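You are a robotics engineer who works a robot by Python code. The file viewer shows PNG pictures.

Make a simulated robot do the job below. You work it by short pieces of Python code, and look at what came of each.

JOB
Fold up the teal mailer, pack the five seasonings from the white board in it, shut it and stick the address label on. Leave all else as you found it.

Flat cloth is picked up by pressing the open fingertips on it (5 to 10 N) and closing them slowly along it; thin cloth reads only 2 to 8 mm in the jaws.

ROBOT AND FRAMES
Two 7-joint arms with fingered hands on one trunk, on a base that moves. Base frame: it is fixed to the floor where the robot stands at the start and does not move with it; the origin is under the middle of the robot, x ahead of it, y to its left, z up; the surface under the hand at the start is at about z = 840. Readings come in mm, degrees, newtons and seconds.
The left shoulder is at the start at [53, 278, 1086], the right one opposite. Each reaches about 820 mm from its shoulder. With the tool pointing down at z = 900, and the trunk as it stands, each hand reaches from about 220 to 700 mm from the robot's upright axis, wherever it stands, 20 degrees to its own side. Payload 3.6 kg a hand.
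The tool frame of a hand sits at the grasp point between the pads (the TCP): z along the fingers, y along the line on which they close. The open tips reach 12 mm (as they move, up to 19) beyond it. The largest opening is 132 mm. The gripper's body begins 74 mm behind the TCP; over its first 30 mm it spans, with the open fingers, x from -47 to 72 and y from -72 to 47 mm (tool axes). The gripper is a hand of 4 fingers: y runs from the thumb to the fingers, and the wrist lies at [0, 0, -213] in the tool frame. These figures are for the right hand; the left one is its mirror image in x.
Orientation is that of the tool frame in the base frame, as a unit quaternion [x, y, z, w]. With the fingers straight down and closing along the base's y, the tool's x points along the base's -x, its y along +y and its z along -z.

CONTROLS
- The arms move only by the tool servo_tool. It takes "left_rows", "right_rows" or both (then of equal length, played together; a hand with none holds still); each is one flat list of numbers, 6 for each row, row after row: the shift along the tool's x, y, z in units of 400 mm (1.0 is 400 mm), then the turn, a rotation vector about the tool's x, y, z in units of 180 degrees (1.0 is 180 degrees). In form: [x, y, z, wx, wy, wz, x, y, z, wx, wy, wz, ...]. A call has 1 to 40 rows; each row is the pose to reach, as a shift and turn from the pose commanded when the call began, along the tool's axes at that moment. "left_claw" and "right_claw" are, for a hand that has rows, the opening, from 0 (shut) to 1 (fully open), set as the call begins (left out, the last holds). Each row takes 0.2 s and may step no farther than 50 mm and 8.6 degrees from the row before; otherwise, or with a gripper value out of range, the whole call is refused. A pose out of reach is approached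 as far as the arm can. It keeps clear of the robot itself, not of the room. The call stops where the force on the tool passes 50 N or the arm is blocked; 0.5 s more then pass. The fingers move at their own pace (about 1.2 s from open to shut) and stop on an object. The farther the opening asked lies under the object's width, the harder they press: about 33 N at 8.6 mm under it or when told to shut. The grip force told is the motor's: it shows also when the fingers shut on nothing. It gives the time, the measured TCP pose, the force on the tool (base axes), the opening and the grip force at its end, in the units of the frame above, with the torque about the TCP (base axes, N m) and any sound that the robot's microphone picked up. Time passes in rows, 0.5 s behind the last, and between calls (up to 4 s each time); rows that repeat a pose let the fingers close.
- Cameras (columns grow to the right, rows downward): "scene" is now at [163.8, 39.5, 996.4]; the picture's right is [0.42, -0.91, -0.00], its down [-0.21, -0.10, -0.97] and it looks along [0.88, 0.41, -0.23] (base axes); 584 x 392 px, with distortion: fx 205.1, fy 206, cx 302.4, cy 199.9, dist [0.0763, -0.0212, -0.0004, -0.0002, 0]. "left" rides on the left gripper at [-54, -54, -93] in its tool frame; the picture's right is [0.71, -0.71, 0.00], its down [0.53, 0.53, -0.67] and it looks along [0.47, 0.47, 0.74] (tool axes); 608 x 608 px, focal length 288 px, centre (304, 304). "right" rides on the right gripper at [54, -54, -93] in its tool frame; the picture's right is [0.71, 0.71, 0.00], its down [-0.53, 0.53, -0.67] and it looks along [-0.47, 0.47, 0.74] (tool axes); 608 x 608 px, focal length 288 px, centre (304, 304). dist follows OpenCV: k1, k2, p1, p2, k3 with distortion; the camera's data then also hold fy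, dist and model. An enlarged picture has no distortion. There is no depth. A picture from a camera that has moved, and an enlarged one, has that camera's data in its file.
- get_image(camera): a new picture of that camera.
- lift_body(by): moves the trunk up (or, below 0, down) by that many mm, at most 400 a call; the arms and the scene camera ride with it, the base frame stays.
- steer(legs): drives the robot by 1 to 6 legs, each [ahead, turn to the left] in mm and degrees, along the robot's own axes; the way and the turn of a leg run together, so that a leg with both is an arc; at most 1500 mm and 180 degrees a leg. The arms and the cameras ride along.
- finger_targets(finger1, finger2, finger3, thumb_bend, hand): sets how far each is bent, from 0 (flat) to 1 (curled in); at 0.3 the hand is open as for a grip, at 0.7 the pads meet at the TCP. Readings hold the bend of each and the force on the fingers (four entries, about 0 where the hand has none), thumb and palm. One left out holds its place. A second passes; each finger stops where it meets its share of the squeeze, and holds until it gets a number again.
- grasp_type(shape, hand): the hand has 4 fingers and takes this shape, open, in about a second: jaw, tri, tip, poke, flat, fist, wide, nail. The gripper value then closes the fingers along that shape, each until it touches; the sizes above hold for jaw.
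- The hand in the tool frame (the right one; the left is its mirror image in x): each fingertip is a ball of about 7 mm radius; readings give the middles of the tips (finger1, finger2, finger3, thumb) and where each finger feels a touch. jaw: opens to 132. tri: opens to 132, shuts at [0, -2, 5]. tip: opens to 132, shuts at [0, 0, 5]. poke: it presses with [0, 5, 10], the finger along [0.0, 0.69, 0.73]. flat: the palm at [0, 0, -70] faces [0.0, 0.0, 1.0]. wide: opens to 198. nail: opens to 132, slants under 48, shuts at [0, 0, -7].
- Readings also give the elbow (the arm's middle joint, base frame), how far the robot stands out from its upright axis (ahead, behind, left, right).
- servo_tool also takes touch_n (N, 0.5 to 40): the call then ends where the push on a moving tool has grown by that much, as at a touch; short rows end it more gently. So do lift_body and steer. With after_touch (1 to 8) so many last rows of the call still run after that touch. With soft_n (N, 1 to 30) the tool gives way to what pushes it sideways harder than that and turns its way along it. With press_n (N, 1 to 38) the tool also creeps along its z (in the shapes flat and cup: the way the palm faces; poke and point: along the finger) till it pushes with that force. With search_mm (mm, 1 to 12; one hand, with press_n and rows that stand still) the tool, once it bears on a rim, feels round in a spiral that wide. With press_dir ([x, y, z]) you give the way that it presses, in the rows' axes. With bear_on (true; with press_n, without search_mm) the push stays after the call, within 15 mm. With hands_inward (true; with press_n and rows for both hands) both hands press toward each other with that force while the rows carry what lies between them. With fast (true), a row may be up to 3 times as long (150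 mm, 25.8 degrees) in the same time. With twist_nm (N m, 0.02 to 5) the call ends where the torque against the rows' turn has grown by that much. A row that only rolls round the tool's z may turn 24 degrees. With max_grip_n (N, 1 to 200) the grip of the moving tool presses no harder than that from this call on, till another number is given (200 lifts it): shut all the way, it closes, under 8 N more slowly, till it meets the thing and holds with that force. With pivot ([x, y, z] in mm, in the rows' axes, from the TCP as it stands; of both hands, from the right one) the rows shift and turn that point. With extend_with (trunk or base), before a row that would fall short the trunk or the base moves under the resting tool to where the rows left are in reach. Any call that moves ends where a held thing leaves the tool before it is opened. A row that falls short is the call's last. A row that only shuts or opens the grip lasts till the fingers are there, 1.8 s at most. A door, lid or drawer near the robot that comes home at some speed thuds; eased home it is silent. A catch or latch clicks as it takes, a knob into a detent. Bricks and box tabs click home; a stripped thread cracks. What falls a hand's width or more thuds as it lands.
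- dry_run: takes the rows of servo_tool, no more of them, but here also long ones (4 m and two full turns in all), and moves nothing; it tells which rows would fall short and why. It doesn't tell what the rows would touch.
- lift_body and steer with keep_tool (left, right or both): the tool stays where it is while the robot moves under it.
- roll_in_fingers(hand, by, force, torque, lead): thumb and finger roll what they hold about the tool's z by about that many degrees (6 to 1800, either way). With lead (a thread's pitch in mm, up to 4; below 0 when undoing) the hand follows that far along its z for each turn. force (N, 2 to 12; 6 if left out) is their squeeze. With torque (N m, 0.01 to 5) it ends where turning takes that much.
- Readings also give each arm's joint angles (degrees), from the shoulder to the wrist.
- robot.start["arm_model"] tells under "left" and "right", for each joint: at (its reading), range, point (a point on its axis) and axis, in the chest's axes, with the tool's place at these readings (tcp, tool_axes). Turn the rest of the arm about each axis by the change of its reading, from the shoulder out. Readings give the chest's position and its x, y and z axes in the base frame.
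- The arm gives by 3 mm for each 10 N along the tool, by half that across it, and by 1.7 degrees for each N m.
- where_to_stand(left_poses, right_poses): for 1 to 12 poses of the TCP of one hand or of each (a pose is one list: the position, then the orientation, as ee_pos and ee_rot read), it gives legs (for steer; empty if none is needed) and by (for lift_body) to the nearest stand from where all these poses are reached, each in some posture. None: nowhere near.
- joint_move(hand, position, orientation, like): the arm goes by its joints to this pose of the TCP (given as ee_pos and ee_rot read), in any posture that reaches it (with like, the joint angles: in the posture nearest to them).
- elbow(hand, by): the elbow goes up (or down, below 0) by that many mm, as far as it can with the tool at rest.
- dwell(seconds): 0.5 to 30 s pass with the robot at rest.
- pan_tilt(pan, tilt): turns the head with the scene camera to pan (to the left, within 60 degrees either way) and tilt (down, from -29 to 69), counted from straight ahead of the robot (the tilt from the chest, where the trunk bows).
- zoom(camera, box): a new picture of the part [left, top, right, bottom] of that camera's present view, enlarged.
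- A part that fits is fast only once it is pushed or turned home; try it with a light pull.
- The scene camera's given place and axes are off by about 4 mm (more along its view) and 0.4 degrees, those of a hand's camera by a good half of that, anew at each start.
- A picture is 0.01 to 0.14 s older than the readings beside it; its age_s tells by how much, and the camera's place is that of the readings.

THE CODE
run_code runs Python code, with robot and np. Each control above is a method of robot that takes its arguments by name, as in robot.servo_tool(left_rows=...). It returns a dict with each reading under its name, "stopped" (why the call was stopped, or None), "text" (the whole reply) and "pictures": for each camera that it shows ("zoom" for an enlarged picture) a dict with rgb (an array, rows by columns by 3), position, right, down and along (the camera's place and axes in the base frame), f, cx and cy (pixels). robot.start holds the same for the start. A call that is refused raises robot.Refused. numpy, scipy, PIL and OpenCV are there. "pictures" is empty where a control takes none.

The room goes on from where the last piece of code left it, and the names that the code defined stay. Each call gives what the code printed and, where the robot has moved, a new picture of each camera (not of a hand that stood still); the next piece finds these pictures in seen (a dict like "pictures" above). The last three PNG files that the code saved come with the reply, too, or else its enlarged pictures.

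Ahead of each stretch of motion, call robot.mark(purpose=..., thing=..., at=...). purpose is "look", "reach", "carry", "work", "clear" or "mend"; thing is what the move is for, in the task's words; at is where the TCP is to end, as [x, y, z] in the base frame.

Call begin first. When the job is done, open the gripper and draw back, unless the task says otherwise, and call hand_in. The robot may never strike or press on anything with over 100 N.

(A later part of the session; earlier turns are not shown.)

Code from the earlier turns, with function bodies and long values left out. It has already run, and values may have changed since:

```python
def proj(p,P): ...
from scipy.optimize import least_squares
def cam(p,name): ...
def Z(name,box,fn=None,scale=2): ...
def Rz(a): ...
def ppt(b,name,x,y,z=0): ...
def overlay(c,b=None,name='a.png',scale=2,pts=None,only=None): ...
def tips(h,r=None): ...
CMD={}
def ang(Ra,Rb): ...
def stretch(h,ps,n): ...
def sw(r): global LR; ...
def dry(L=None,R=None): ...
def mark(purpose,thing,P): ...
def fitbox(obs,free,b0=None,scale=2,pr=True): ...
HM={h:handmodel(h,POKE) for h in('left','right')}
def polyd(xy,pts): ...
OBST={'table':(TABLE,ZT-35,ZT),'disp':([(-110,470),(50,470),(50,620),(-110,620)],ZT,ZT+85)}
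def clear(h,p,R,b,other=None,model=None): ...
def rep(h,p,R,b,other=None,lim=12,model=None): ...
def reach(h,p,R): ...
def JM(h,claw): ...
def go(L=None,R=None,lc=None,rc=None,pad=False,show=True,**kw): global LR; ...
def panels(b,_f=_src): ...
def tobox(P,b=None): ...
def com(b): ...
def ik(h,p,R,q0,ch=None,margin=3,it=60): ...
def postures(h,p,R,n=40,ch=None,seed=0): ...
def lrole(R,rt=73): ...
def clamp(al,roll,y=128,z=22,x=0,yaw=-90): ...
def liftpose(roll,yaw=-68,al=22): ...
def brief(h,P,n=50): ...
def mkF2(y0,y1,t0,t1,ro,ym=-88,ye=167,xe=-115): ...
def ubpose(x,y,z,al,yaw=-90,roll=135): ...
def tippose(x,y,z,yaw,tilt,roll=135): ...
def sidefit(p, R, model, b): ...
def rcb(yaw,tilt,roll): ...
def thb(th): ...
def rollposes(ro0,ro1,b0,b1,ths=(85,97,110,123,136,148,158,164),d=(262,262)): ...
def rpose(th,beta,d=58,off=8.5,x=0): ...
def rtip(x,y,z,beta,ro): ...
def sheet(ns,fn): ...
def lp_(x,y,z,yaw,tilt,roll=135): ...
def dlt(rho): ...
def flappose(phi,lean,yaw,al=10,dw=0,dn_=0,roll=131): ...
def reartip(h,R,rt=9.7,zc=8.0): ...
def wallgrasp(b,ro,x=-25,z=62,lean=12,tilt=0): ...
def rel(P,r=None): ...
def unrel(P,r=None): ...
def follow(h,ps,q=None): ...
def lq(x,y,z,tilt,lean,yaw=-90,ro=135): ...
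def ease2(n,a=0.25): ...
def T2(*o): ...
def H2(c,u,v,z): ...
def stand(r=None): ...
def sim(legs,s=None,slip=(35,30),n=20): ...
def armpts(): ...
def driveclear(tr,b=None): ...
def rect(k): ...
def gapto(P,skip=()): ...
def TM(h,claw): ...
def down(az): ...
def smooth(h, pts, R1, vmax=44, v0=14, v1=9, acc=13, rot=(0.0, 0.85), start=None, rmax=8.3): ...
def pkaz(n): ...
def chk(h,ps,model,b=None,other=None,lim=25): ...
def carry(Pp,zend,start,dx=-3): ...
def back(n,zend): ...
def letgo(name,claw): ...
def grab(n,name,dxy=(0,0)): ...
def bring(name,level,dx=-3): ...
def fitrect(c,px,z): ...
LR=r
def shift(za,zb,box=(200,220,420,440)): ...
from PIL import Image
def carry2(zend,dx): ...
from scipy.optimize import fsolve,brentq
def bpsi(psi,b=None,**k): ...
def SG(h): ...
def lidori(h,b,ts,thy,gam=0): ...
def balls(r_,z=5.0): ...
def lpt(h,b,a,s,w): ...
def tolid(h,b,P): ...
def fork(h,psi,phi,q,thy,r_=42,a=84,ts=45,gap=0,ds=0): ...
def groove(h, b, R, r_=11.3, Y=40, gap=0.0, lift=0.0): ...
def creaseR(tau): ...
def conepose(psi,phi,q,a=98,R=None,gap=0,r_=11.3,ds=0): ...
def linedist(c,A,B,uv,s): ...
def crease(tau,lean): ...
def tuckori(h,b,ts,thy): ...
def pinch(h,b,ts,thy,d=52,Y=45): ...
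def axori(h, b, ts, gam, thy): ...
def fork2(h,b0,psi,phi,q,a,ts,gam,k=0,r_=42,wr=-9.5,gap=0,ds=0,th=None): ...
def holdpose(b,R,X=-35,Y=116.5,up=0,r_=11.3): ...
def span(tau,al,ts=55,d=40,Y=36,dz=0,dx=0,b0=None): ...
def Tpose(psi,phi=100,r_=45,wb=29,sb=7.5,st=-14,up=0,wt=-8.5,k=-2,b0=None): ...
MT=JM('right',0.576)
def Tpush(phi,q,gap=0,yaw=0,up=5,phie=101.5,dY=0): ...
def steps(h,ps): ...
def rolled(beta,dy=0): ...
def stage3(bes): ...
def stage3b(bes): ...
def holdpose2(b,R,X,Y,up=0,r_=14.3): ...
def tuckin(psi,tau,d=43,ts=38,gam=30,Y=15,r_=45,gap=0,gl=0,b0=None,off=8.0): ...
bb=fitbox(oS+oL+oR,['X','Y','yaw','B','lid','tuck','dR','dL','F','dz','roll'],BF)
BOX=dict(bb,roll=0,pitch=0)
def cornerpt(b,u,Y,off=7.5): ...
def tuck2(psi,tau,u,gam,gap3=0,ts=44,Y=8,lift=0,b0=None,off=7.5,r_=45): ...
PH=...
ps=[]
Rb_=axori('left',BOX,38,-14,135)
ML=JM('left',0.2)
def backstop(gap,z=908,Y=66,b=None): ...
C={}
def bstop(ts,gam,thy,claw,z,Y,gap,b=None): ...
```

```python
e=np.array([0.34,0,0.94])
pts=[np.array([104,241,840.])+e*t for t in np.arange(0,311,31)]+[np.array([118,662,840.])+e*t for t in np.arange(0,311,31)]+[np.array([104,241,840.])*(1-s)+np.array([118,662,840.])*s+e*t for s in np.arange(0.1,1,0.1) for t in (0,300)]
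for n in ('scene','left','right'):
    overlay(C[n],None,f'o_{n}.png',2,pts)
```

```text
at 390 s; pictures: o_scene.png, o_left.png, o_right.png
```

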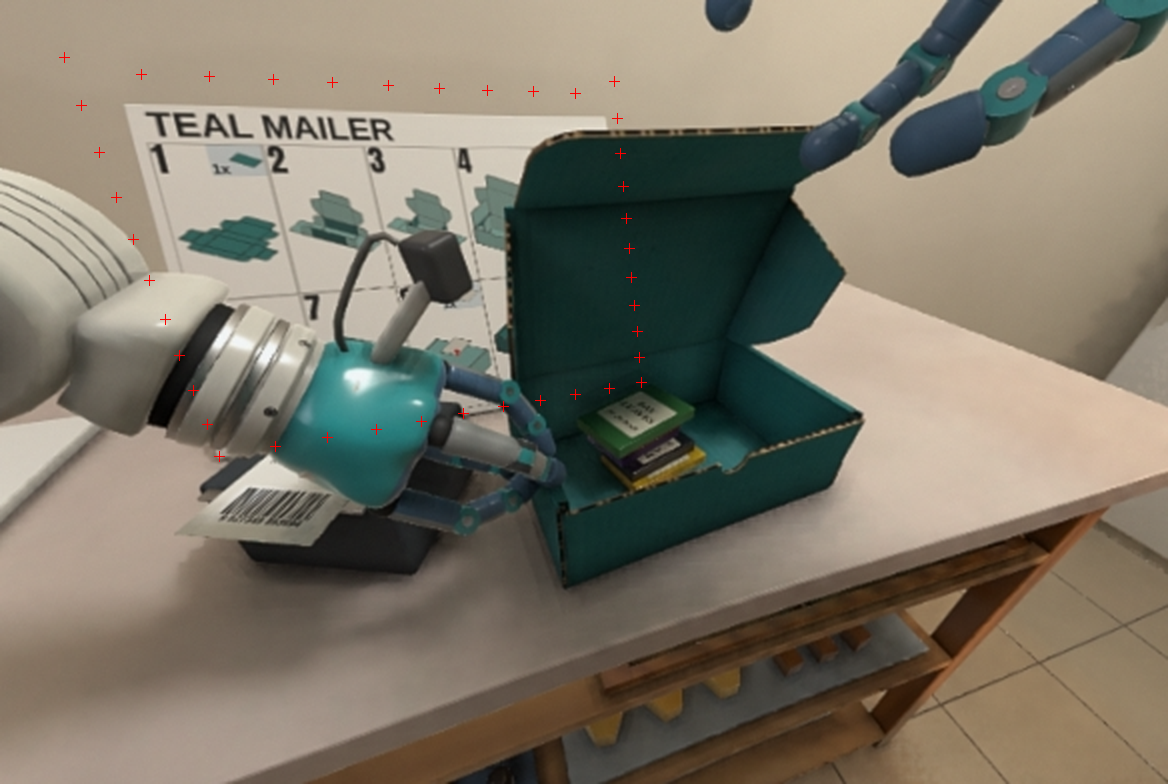

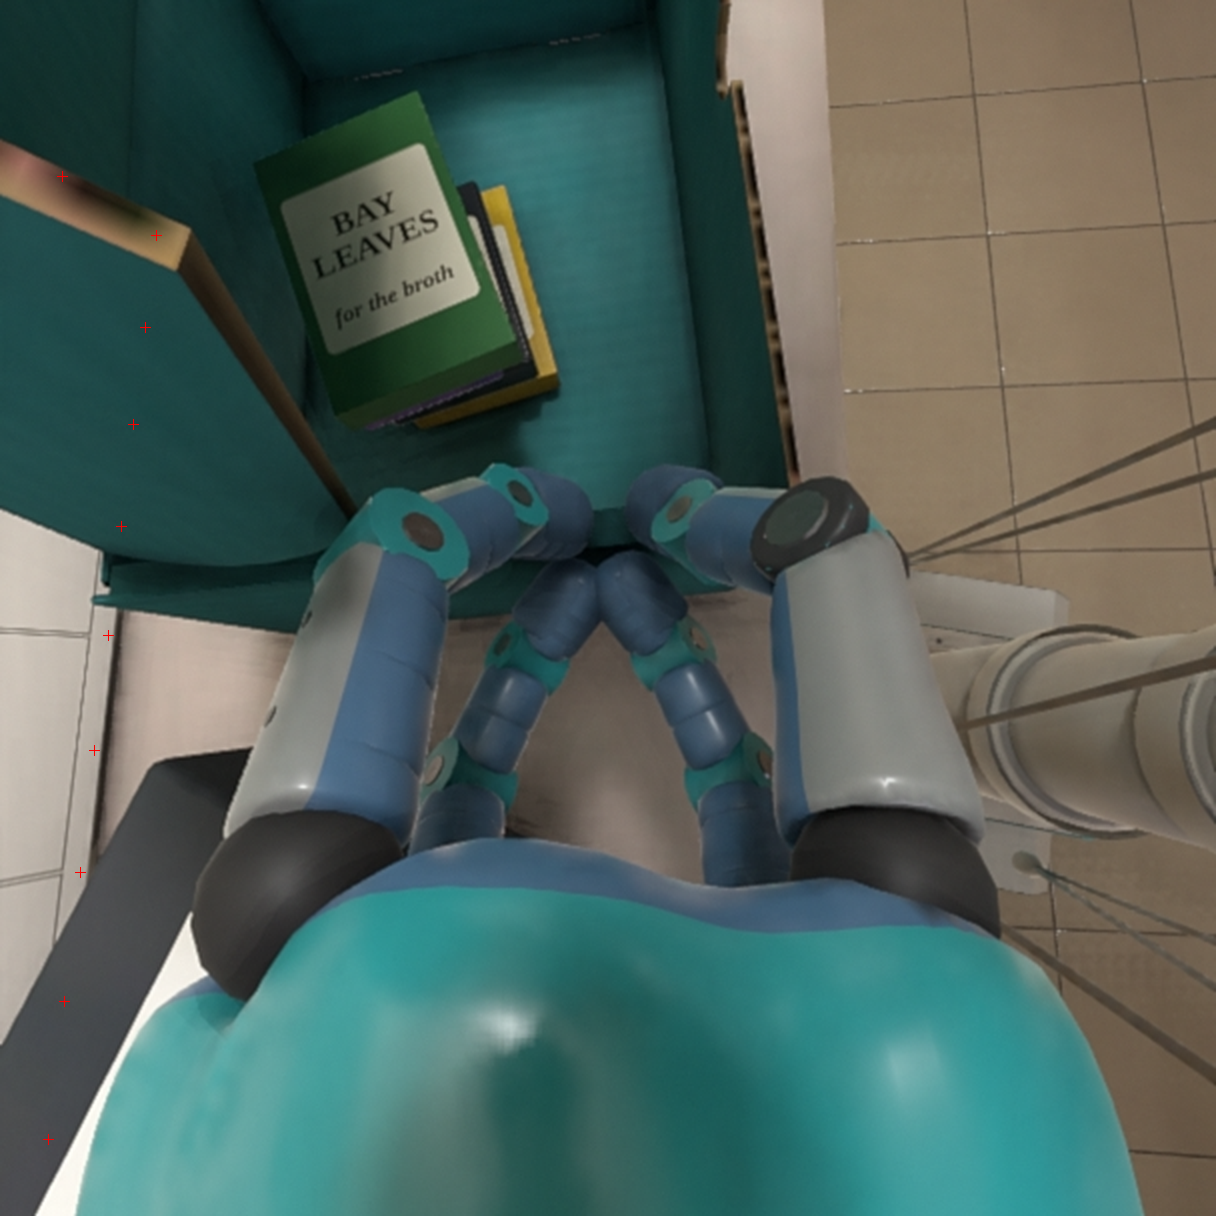

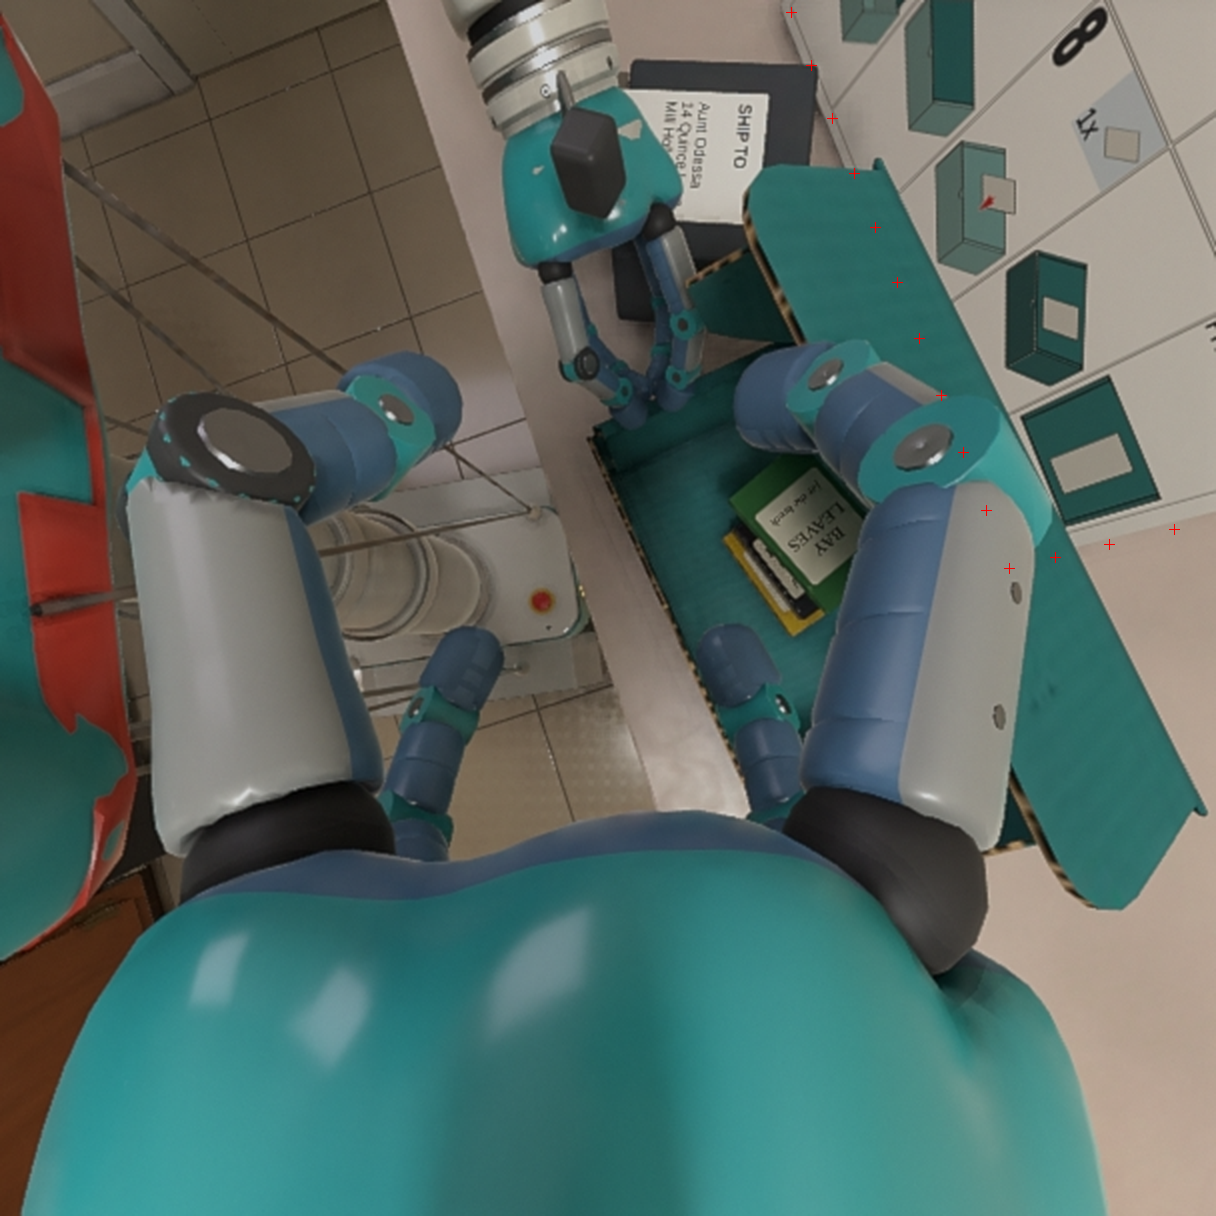

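```python
A0=np.array([104,241,840.]);A1=np.array([118,662,840.]);ey=(A1-A0)/np.linalg.norm(A1-A0);ex=np.cross(ey,[0,0,1.])
def fc(x):
    e=ex*np.sin(np.radians(x[0]))+np.array([0,0,1.])*np.cos(np.radians(x[0]))
    return np.r_[proj(C['scene'],A1+e*x[1])*2-[125,104],proj(C['scene'],A0+e*x[1])*2-[605,116]]
s=least_squares(fc,[25,297]);print(s.x,s.fun)
eC=ex*np.sin(np.radians(s.x[0]))+np.array([0,0,1.])*np.cos(np.radians(s.x[0]));nC=np.cross(ey,eC);HC=s.x[1]
_clear0=clear
def clear(h,p,R,b,other=None,model=None):
    D,tag=_clear0(h,p,R,b,other,model);C_,r_,_=model or HM[h];l=p+C_@R.T-A0
    D['card']=np.hypot(polyd(np.stack([l@eC,l@ey],1),[(0,0),(HC,0),(HC,421),(0,421)]),np.maximum(np.abs(l@nC)-2,0))-r_
    return D,tag
def bstop2(ts,gam,thy,claw,z,Y,gap,b=None):
    p,R,M=bstop(ts,gam,thy,claw,z,Y,2,b);n=Rz((b or BOX)['yaw'])[:,0]
    for _ in range(4):
        D,tag=clear('left',p,R,b or BOX,None,M);d=min(D['B'].min(),D['lid'].min());p=p+n*(gap-d)
    return p,R,M
for claw in (0.05,0.2):
  for ts in (25,40):
    for gam in (-8,-18):
      for z in (885,905):
        p,R,M=bstop2(ts,gam,135,claw,z,45,3)
        q,e_=ik('left',p,R,LR['left_joint angles'])
        print(claw,ts,gam,z,p.round(0),rep('left',p,R,BOX,model=M,lim=30),q.round(0),round(e_,3))
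```

```text
[ 29.20375366 302.25807449] [-0.26709843 -0.41418318 -0.6464418   0.71952474]
0.05 25 -8 885 [ 64. 338. 893.] B/f3p:3.0 B/f3m:3.7 lid/f3p:4.0 lid/f3m:6.1 lid/thp:8.8 lid/thm:9.5 B/thp:10.2 [ 69.  14. -61.  55. -97.  67. -72.] 0.0
0.05 25 -8 905 [ 60. 338. 913.] lid/f3p:3.0 lid/f3m:3.7 B/f3p:6.5 B/f3m:7.2 lid/thp:11.4 lid/thm:12.1 B/f3d:12.4 [ 70.  15. -60.  59. -97.  69. -69.] 0.0
0.05 25 -18 885 [ 60. 338. 892.] B/f3p:3.0 B/f3m:3.7 lid/f3p:4.5 lid/f3m:5.3 B/f3d:10.4 lid/thp:12.2 B/thd:12.5 [ 71.   9. -60.  41. -85.  73. -80.] 0.0
0.05 25 -18 905 [ 56. 337. 911.] lid/f3p:3.0 lid/f3m:3.7 B/f3d:6.9 B/f3m:7.2 B/f3p:7.6 B/thd:9.0 lid/f3d:11.6 [ 72.  12. -59.  46. -86.  74. -76.] 0.0
0.05 40 -8 885 [ 65. 340. 894.] B/f3p:3.0 B/f3m:3.7 lid/f3p:4.7 lid/palm:7.4 dL/palm:8.7 dL/f3p:9.5 lid/thp:10.9 [ 61.  20. -58.  65. -93.  55. -75.] 0.0
0.05 40 -8 905 [ 64. 340. 914.] lid/f3p:3.0 B/f3p:3.1 lid/f3m:3.7 B/f3m:3.8 lid/palm:12.2 dL/palm:13.5 dL/f3p:14.1 [ 62.  22. -57.  68. -94.  57. -73.] 0.0
0.05 40 -18 885 [ 63. 340. 892.] B/f3p:3.0 B/f3m:3.7 lid/f3p:6.6 lid/f3m:10.5 dL/f3p:13.0 B/f3d:13.3 iL/f3p:15.0 [ 62.  17. -57.  55. -82.  61. -81.] 0.0
0.05 40 -18 905 [ 61. 340. 912.] lid/f3p:3.0 B/f3p:3.4 lid/f3m:3.7 B/f3m:4.1 B/f3d:12.1 B/thd:15.3 lid/f3d:16.5 [ 63.  19. -56.  58. -83.  62. -78.] 0.0
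0.2 25 -8 885 [ 71. 332. 895.] B/f3p:3.0 B/f3m:3.7 lid/f3p:4.7 lid/f3m:6.0 lid/thp:11.4 lid/thm:12.1 B/thm:13.7 [ 70.  12. -60.  50. -96.  68. -74.] 0.0
0.2 25 -8 905 [ 68. 332. 915.] lid/f3p:3.0 lid/f3m:3.7 B/f3p:6.6 B/f3m:7.2 B/f3d:12.2 lid/thp:13.9 B/thd:14.3 [ 71.  14. -60.  54. -96.  69. -71.] 0.0
0.2 25 -18 885 [ 67. 332. 892.] B/f3p:3.0 B/f3m:3.7 lid/f3p:4.5 lid/f3m:5.2 B/f3d:10.1 B/thd:14.3 lid/thp:15.6 [ 73.   6. -59.  33. -84.  73. -84.] 0.0
0.2 25 -18 905 [ 63. 331. 912.] lid/f3p:3.0 lid/f3m:3.7 B/f3d:6.6 B/f3m:7.1 B/f3p:7.7 B/thd:10.7 lid/f3d:11.3 [ 73.   9. -59.  40. -85.  74. -79.] 0.0
0.2 40 -8 885 [ 73. 335. 897.] B/f3p:3.0 B/f3m:3.7 lid/f3p:7.0 lid/f3m:11.8 lid/thp:14.8 dL/f3p:14.9 lid/palm:15.5 [ 62.  19. -57.  62. -92.  56. -77.] 0.001
0.2 40 -8 905 [ 72. 335. 917.] lid/f3p:3.0 B/f3p:3.1 lid/f3m:3.7 B/f3m:3.8 B/f3d:16.1 dL/f3p:18.5 lid/f3d:18.7 [ 63.  20. -57.  65. -93.  57. -74.] 0.0
0.2 40 -18 885 [ 71. 335. 894.] B/f3p:3.0 B/f3m:3.7 lid/f3p:8.1 lid/f3m:10.3 B/f3d:13.1 dL/f3p:17.6 B/thd:19.3 [ 64.  15. -56.  50. -81.  61. -83.] 0.0
0.2 40 -18 905 [ 69. 335. 914.] lid/f3p:3.0 B/f3p:3.5 lid/f3m:3.7 B/f3m:4.2 B/f3d:11.8 lid/f3d:16.3 B/thd:18.1 [ 64.  17. -56.  54. -82.  62. -80.] 0.0
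at 390 s; pictures: none, as the robot has not moved
```

```python
pb,Rb,ML=bstop2(27,-17,135,0.2,895,38,3.5);print(pb,rep('left',pb,Rb,BOX,model=ML,lim=30))
ps=[tuck2(a,t,u,g,g3,lift=l)[0] for a,t,u,g,g3,l in PH]
print(ps[0][0].round(0),ang(CMD['right'][1],ps[0][1]),ang(CMD['left'][1],Rb),CMD['left'][0])
pL0=CMD['left'][0];RL0=CMD['left'][1]
L1=[(pL0+[0,0,4],RL0),(pL0+[0,1,9],RL0)]
L2=smooth('left',[(-88,440,953),(-50,470,980),(25,460,980),(76,400,955),(pb[0]+8,pb[1]+25,pb[2]+22),pb],Rb,start=L1[-1],v0=10,v1=7,rot=(0.2,0.8))
Ls=L1+L2
chk('left',L2[2:],ML);chk('left',L2[:3],ML)
pr=ps[0][0]
Rs=smooth('right',[(-128,309,1152),(-85,320,1172),(-35,328,1158),pr],ps[0][1],v0=8,v1=6,vmax=20,acc=6,rot=(0.1,0.9))
chk('right',Rs,MT);print(len(Ls),len(Rs))
Rs2=stretch('right',Rs,len(Ls))
print(min(clear('right',*Rs2[i],None,Ls[i],MT)[0]['hand'].min() for i in range(len(Ls))))
for P,ph in zip(ps,PH): print(ph,P[0].round(0),round(clear('right',*P,None,(pb,Rb),MT)[0]['hand'].min()))
dry(L=Ls,R=Rs)
```

```text
[ 68.36417277 324.94073566 902.80283198] B/f3p:3.5 lid/f3p:3.5 B/f3m:4.2 lid/f3m:4.2 B/f3d:11.1 B/thd:15.4 lid/thd:18.7
[ -10.  330. 1122.] 33.06927666709669 31.752173429526227 [-90.02714479 419.68430835 916.75      ]
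9 rows [('B', (3.5, 'f3p', 8)), ('lid', (3.5, 'f3p', 8)), ('dL', (22.8, 'f1d', 0))]
3 rows [('dL', (2.9, 'f1p', 0)), ('tL', (10.6, 'thd', 0)), ('sL', (11.7, 'thd', 0)), ('iL', (13.7, 'thd', 0)), ('eFL', (15.5, 'f2d', 0)), ('disp', (18.1, 'f2p', 0)), ('F', (22.1, 'thd', 0))]
12 rows [('tuck', (12.6, 'f2d', 11)), ('lid', (17.9, 'f2d', 11))]
13 12
64.71163502338648
(72.3, 38, 14, 0, 5, 14) [ -10.  330. 1122.] 65
(72.3, 38, 14, 0, 5, 0) [ -18.  330. 1111.] 68
(66, 44, 12, 2, 10, 0) [ -39.  329. 1102.] 82
(59, 46, 10, 4, 12, 0) [ -61.  328. 1092.] 98
(52, 46, 6, 6, 10, 0) [ -81.  326. 1078.] 114
(46, 48, 0, 9, 6, 0) [ -94.  323. 1063.] 123
(42, 55, -10, 13, 0, 0) [ -95.  322. 1044.] 114
(39, 68, -20, 20, 0, 0) [ -93.  323. 1030.] 107
(36, 82, -27, 28, 0, 0) [ -94.  324. 1018.] 102
(33.5, 96, -33, 36, 0, 0) [ -94.  324. 1007.] 98
(31.5, 110, -38, 44, 0, 0) [-95. 323. 994.] 94
(25, 110, -38, 49, 0, 0) [-103.  322.  978.] 99
(19, 110, -38, 54, 0, 0) [-108.  321.  964.] 102
every row is in reach
left fingertips at the last pose, as now bent (base frame): [[532.0, 283.0, 897.0], [522.0, 295.0, 895.0], [515.0, 290.0, 898.0], [515.0, 273.0, 903.0]]
right fingertips at the last pose, as now bent (base frame): [[481.0, 285.0, 1115.0], [448.0, 240.0, 1087.0], [397.0, 254.0, 1121.0], [430.0, 300.0, 1148.0]]
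at 390 s; pictures: scene
```

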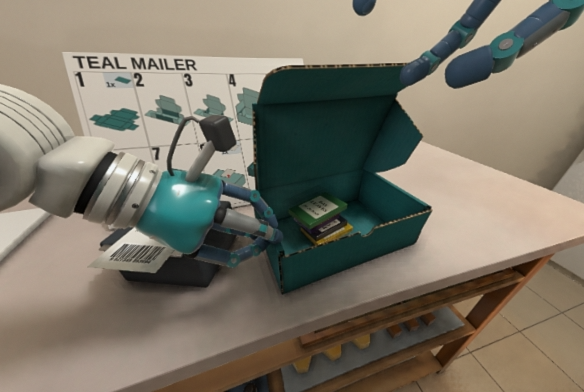

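```python
L1=[(pL0+[0,1,5],RL0),(pL0+[0,6,12],RL0)]
pw=pb+[9,20,22]
L2=smooth('left',[(-88,444,953),(-50,470,980),(25,460,980),(76,400,957),pw],Rb,start=L1[-1],v0=12,v1=10,rot=(0.2,0.85))
Ls=L1+L2;print(len(Ls),len(Rs));chk('left',L2,ML)
mark('reach','lid of the mailer',ps[0][0])
r=go(L=Ls,R=Rs,lc=0.2)
for n in ('scene','left','right'):
    C[n]=cam(r['pictures'][n],n) if n in r['pictures'] else cam(robot.get_image(camera=n)['pictures'][n],n)
    overlay(C[n],BOX,f'o_{n}.png',2,list(tips('right'))+list(tips('left')))
```

```text
12 12
10 rows [('dL', (9.1, 'f1p', 0)), ('tL', (16.9, 'thd', 0)), ('disp', (17.1, 'f2p', 0)), ('sL', (17.6, 'thd', 0)), ('lid', (19.6, 'f3p', 9)), ('iL', (20.7, 'thd', 0)), ('B', (21.8, 'f3d', 9)), ('eFL', (21.9, 'thd', 0))]
t=393.2 stopped=None chestz=1209.4
 l: p[ 82.9 342.4 921.6] z[-0.24 -0.46 -0.85] y[ 0.55  0.66 -0.51] F[-0.7 -0.3  0. ] w27.3 ff[0.0, 0.0, 0.0, 0.1, 0.0, 0.0] q[ 74  11 -58  40 -84  74 -82]
 r: p[ -10.8  328.  1120.3] z[-0.04  0.69 -0.72] y[-0.05 -0.72 -0.69] F[-0.  -0.4  0.2] w75.6 ff[0.0, 0.1, 0.0, 0.0, 0.0, 0.0] q[ 63  30 -26  88 -83  96 -38]
 >> left joints allow a turn about the tool's z of: [90.0, -250.0]
 >> right joints allow a turn about the tool's z of: [210.0, -130.0]
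at 393 s; pictures: scene, right, left, o_scene.png, o_left.png, o_right.png
```

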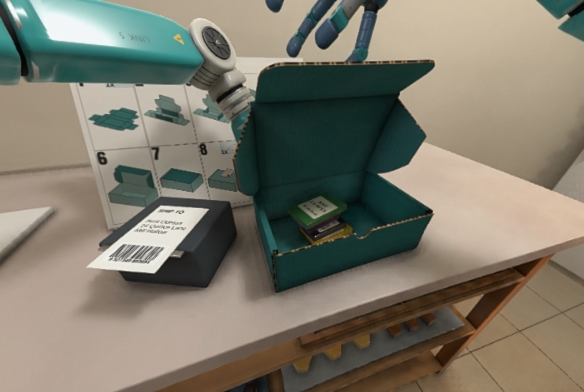

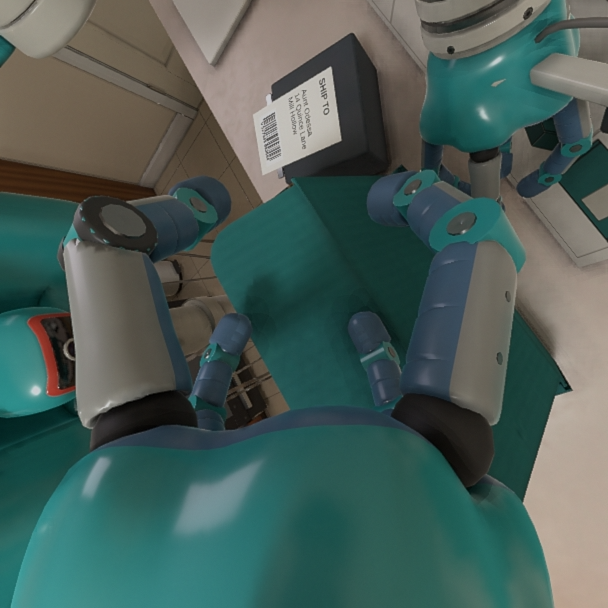

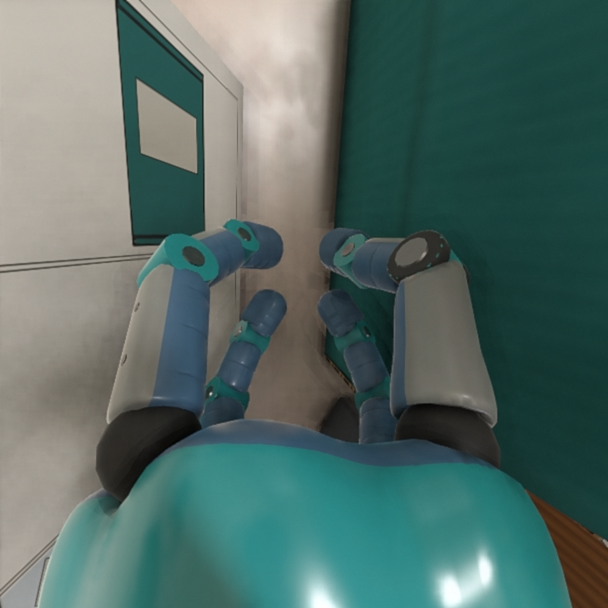

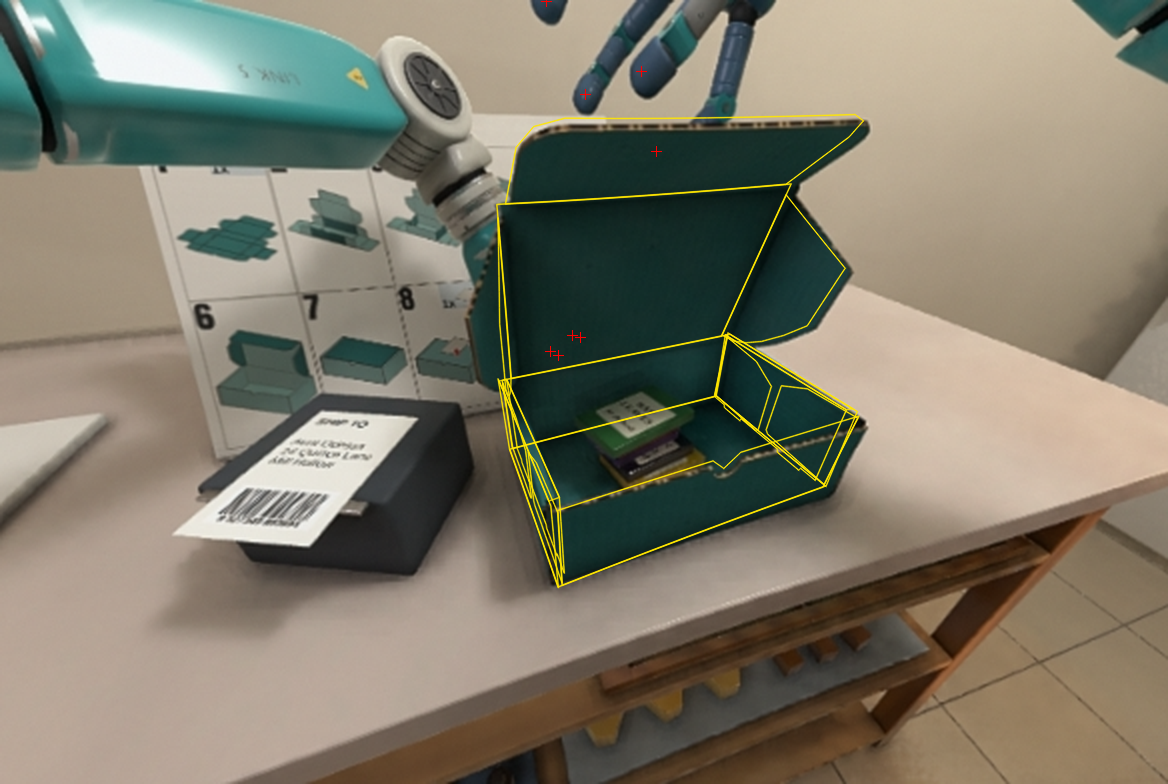

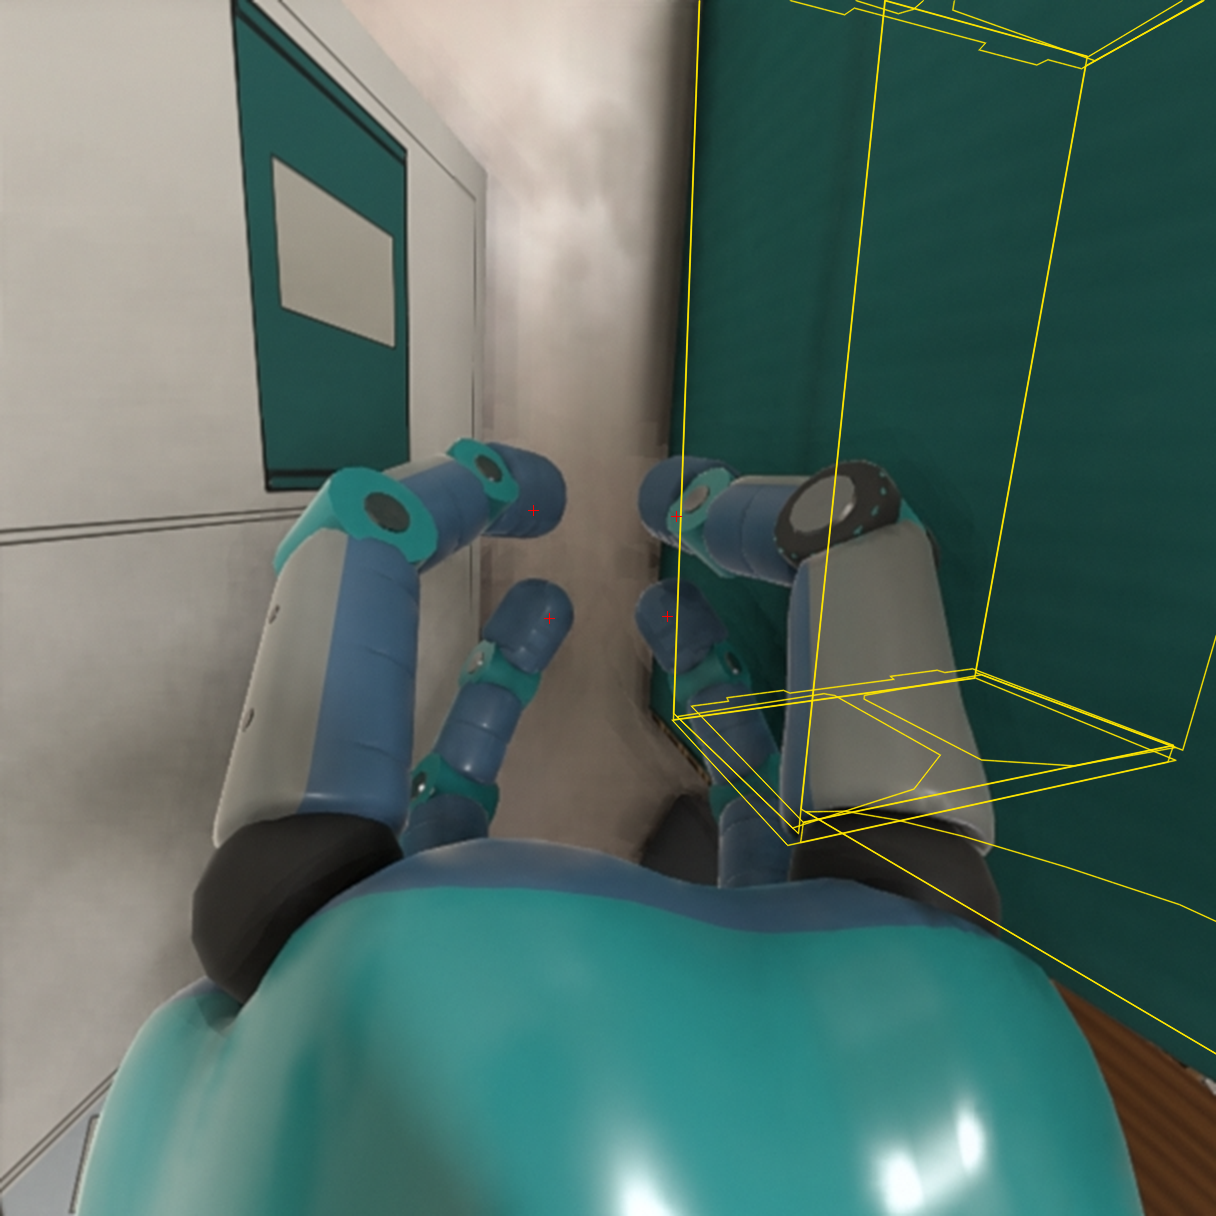

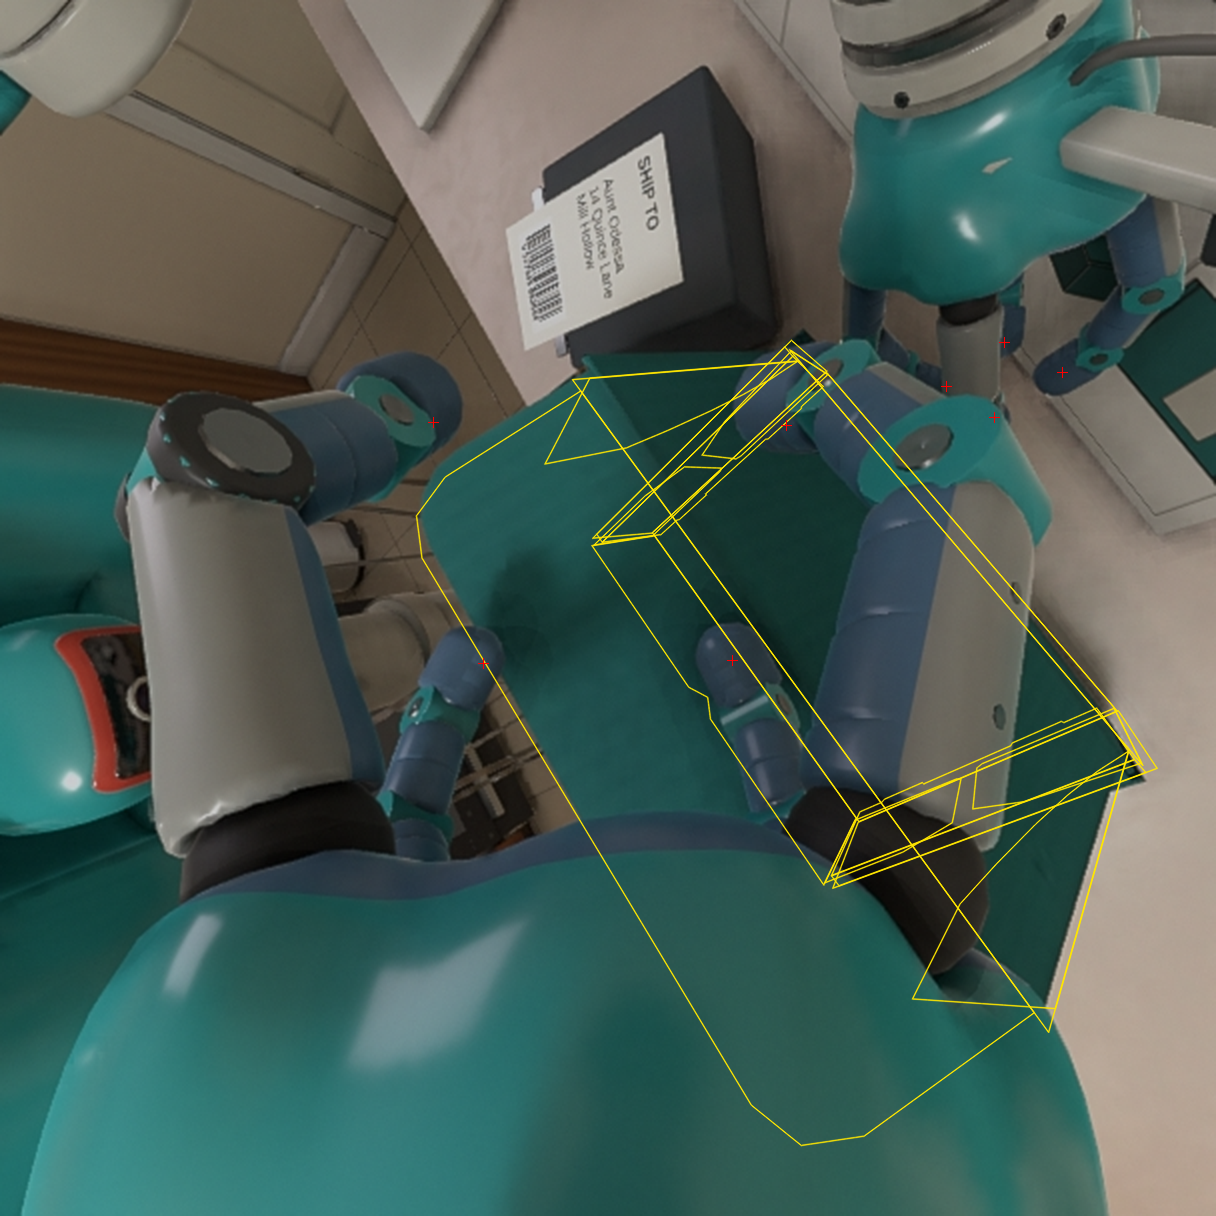

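```python
for n in ('scene','left','right'):
    Image.fromarray(C[n]['rgb']).resize((C[n]['rgb'].shape[1]*2,C[n]['rgb'].shape[0]*2),Image.LANCZOS).save(f'p_{n}.png') if n=='left' else None
z1=Z('scene',[215,45,455,300],'z1.png',2)
print(z1['rgb'].shape)
z2=Z('scene',[220,120,300,220],'z2.png',2)
print(z2['rgb'].shape)
```

```text
(391, 584, 3)
(391, 584, 3)
at 393 s; pictures: p_left.png, z1.png, z2.png
```

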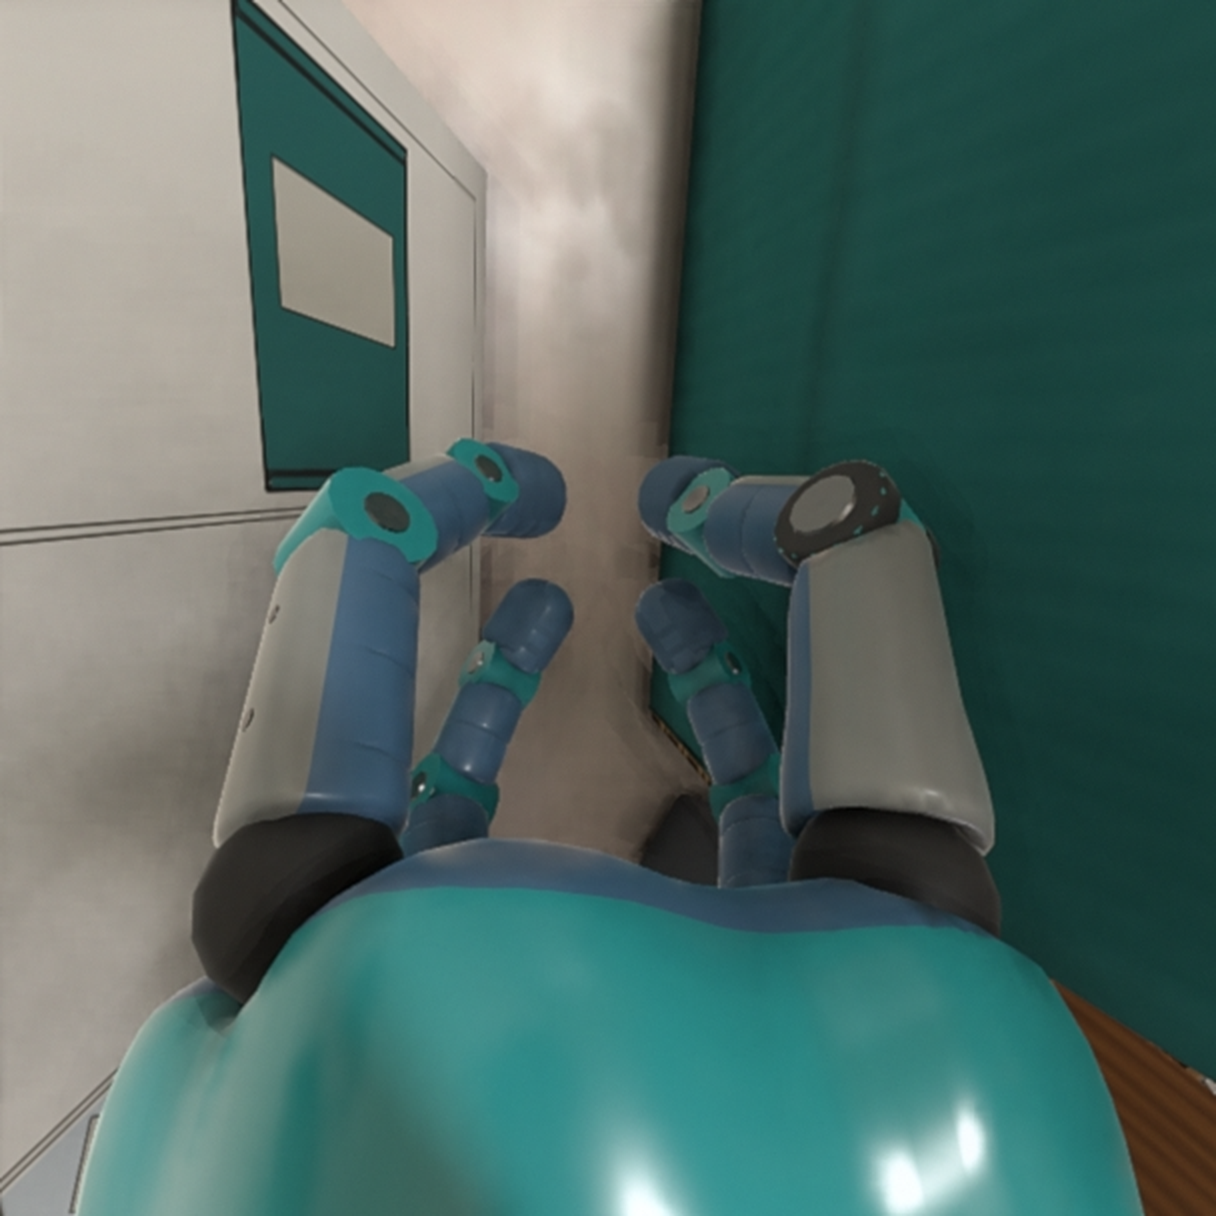

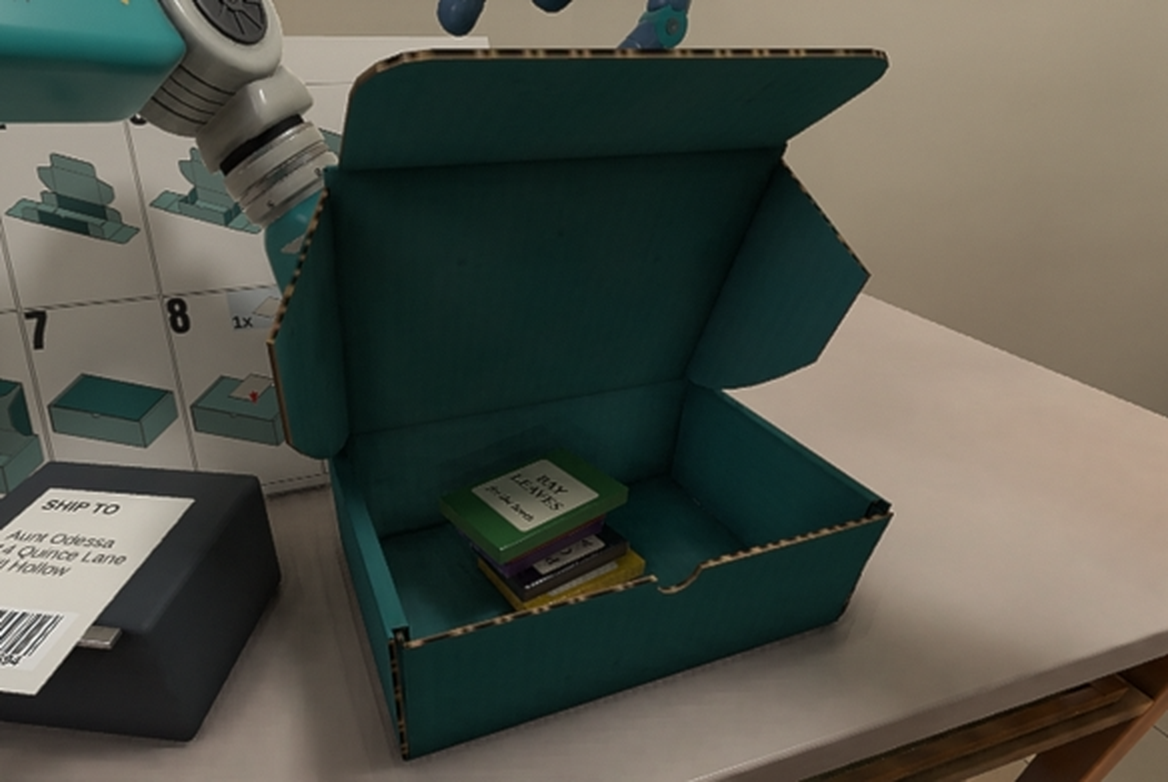

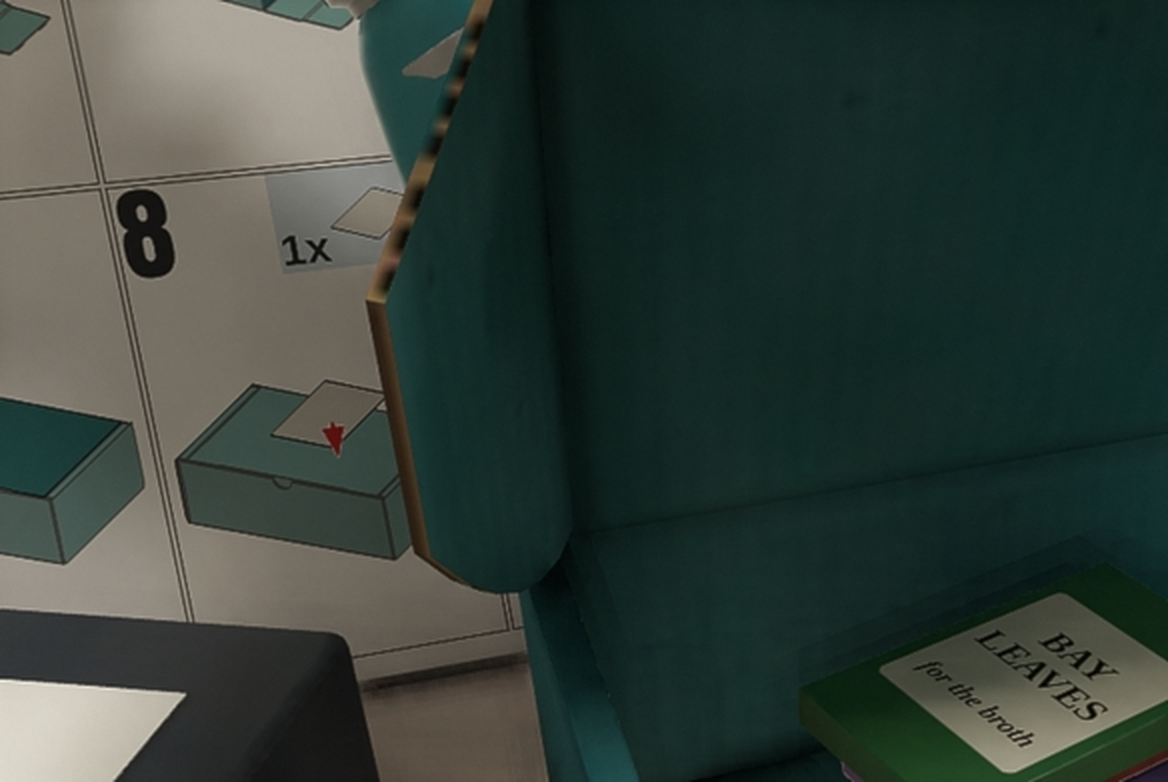

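```python
obs=[(z1,(403,757),('F',-76,116.5,-1.5)),(z1,(399,645),('F',-153,116.5)),(z1,(890,513),('F',-153,-116.5)),(z1,(840,619),('F',-76,-116.5,-1.5)),
(z1,(271,345),('dL',270,176.5)),(z1,(290,445),('dL',217,176.5)),(z1,(869,274),('dR',270,-176.5)),(z1,(818,361),('dR',217,-176.5)),
(z1,(327,168),('lid',300.7,109)),(z1,(785,145),('lid',300.7,-109)),(z1,(410,52),('tuck',371.3,85)),(z1,(872,51),('tuck',371.3,-85)),
(C['left'],(652,708),('B',76,116.5,-1.5)),(C['right'],(583+12,354+15),('lid',300.7,109,-1.5)),(C['right'],(1145+12,780+15),('B',153.5,-116.5,-1.5)),(C['right'],(805+12,329+15),('B',153.5,116.5,-1.5))]
b1=fitbox(obs,['X','Y','yaw','lid','tuck','dL','dR','F','dz'])
overlay(z1,b1,'o1.png',2);overlay(C['left'],b1,'o2.png',2);_=overlay(C['right'],b1,'o3.png',2)
```

```text
{'X': -39.1, 'Y': 290.8, 'yaw': -0.7, 'lid': 16.2, 'tuck': 38.7, 'dL': 62.4, 'dR': 72.6, 'F': 82.7, 'dz': 2.2} res [  5.  -7.   1.  -2.   2.  -0. -10.  -2.   1.  -2.   0.  -2.   3.   1.  -3.   0.  -3.   1.   2.  -0.  10.  -1.   3.  -1.  -3.  -7.   1.  -2. -14. -14.  -2.
  -2.]
at 393 s; pictures: o1.png, o2.png, o3.png
```

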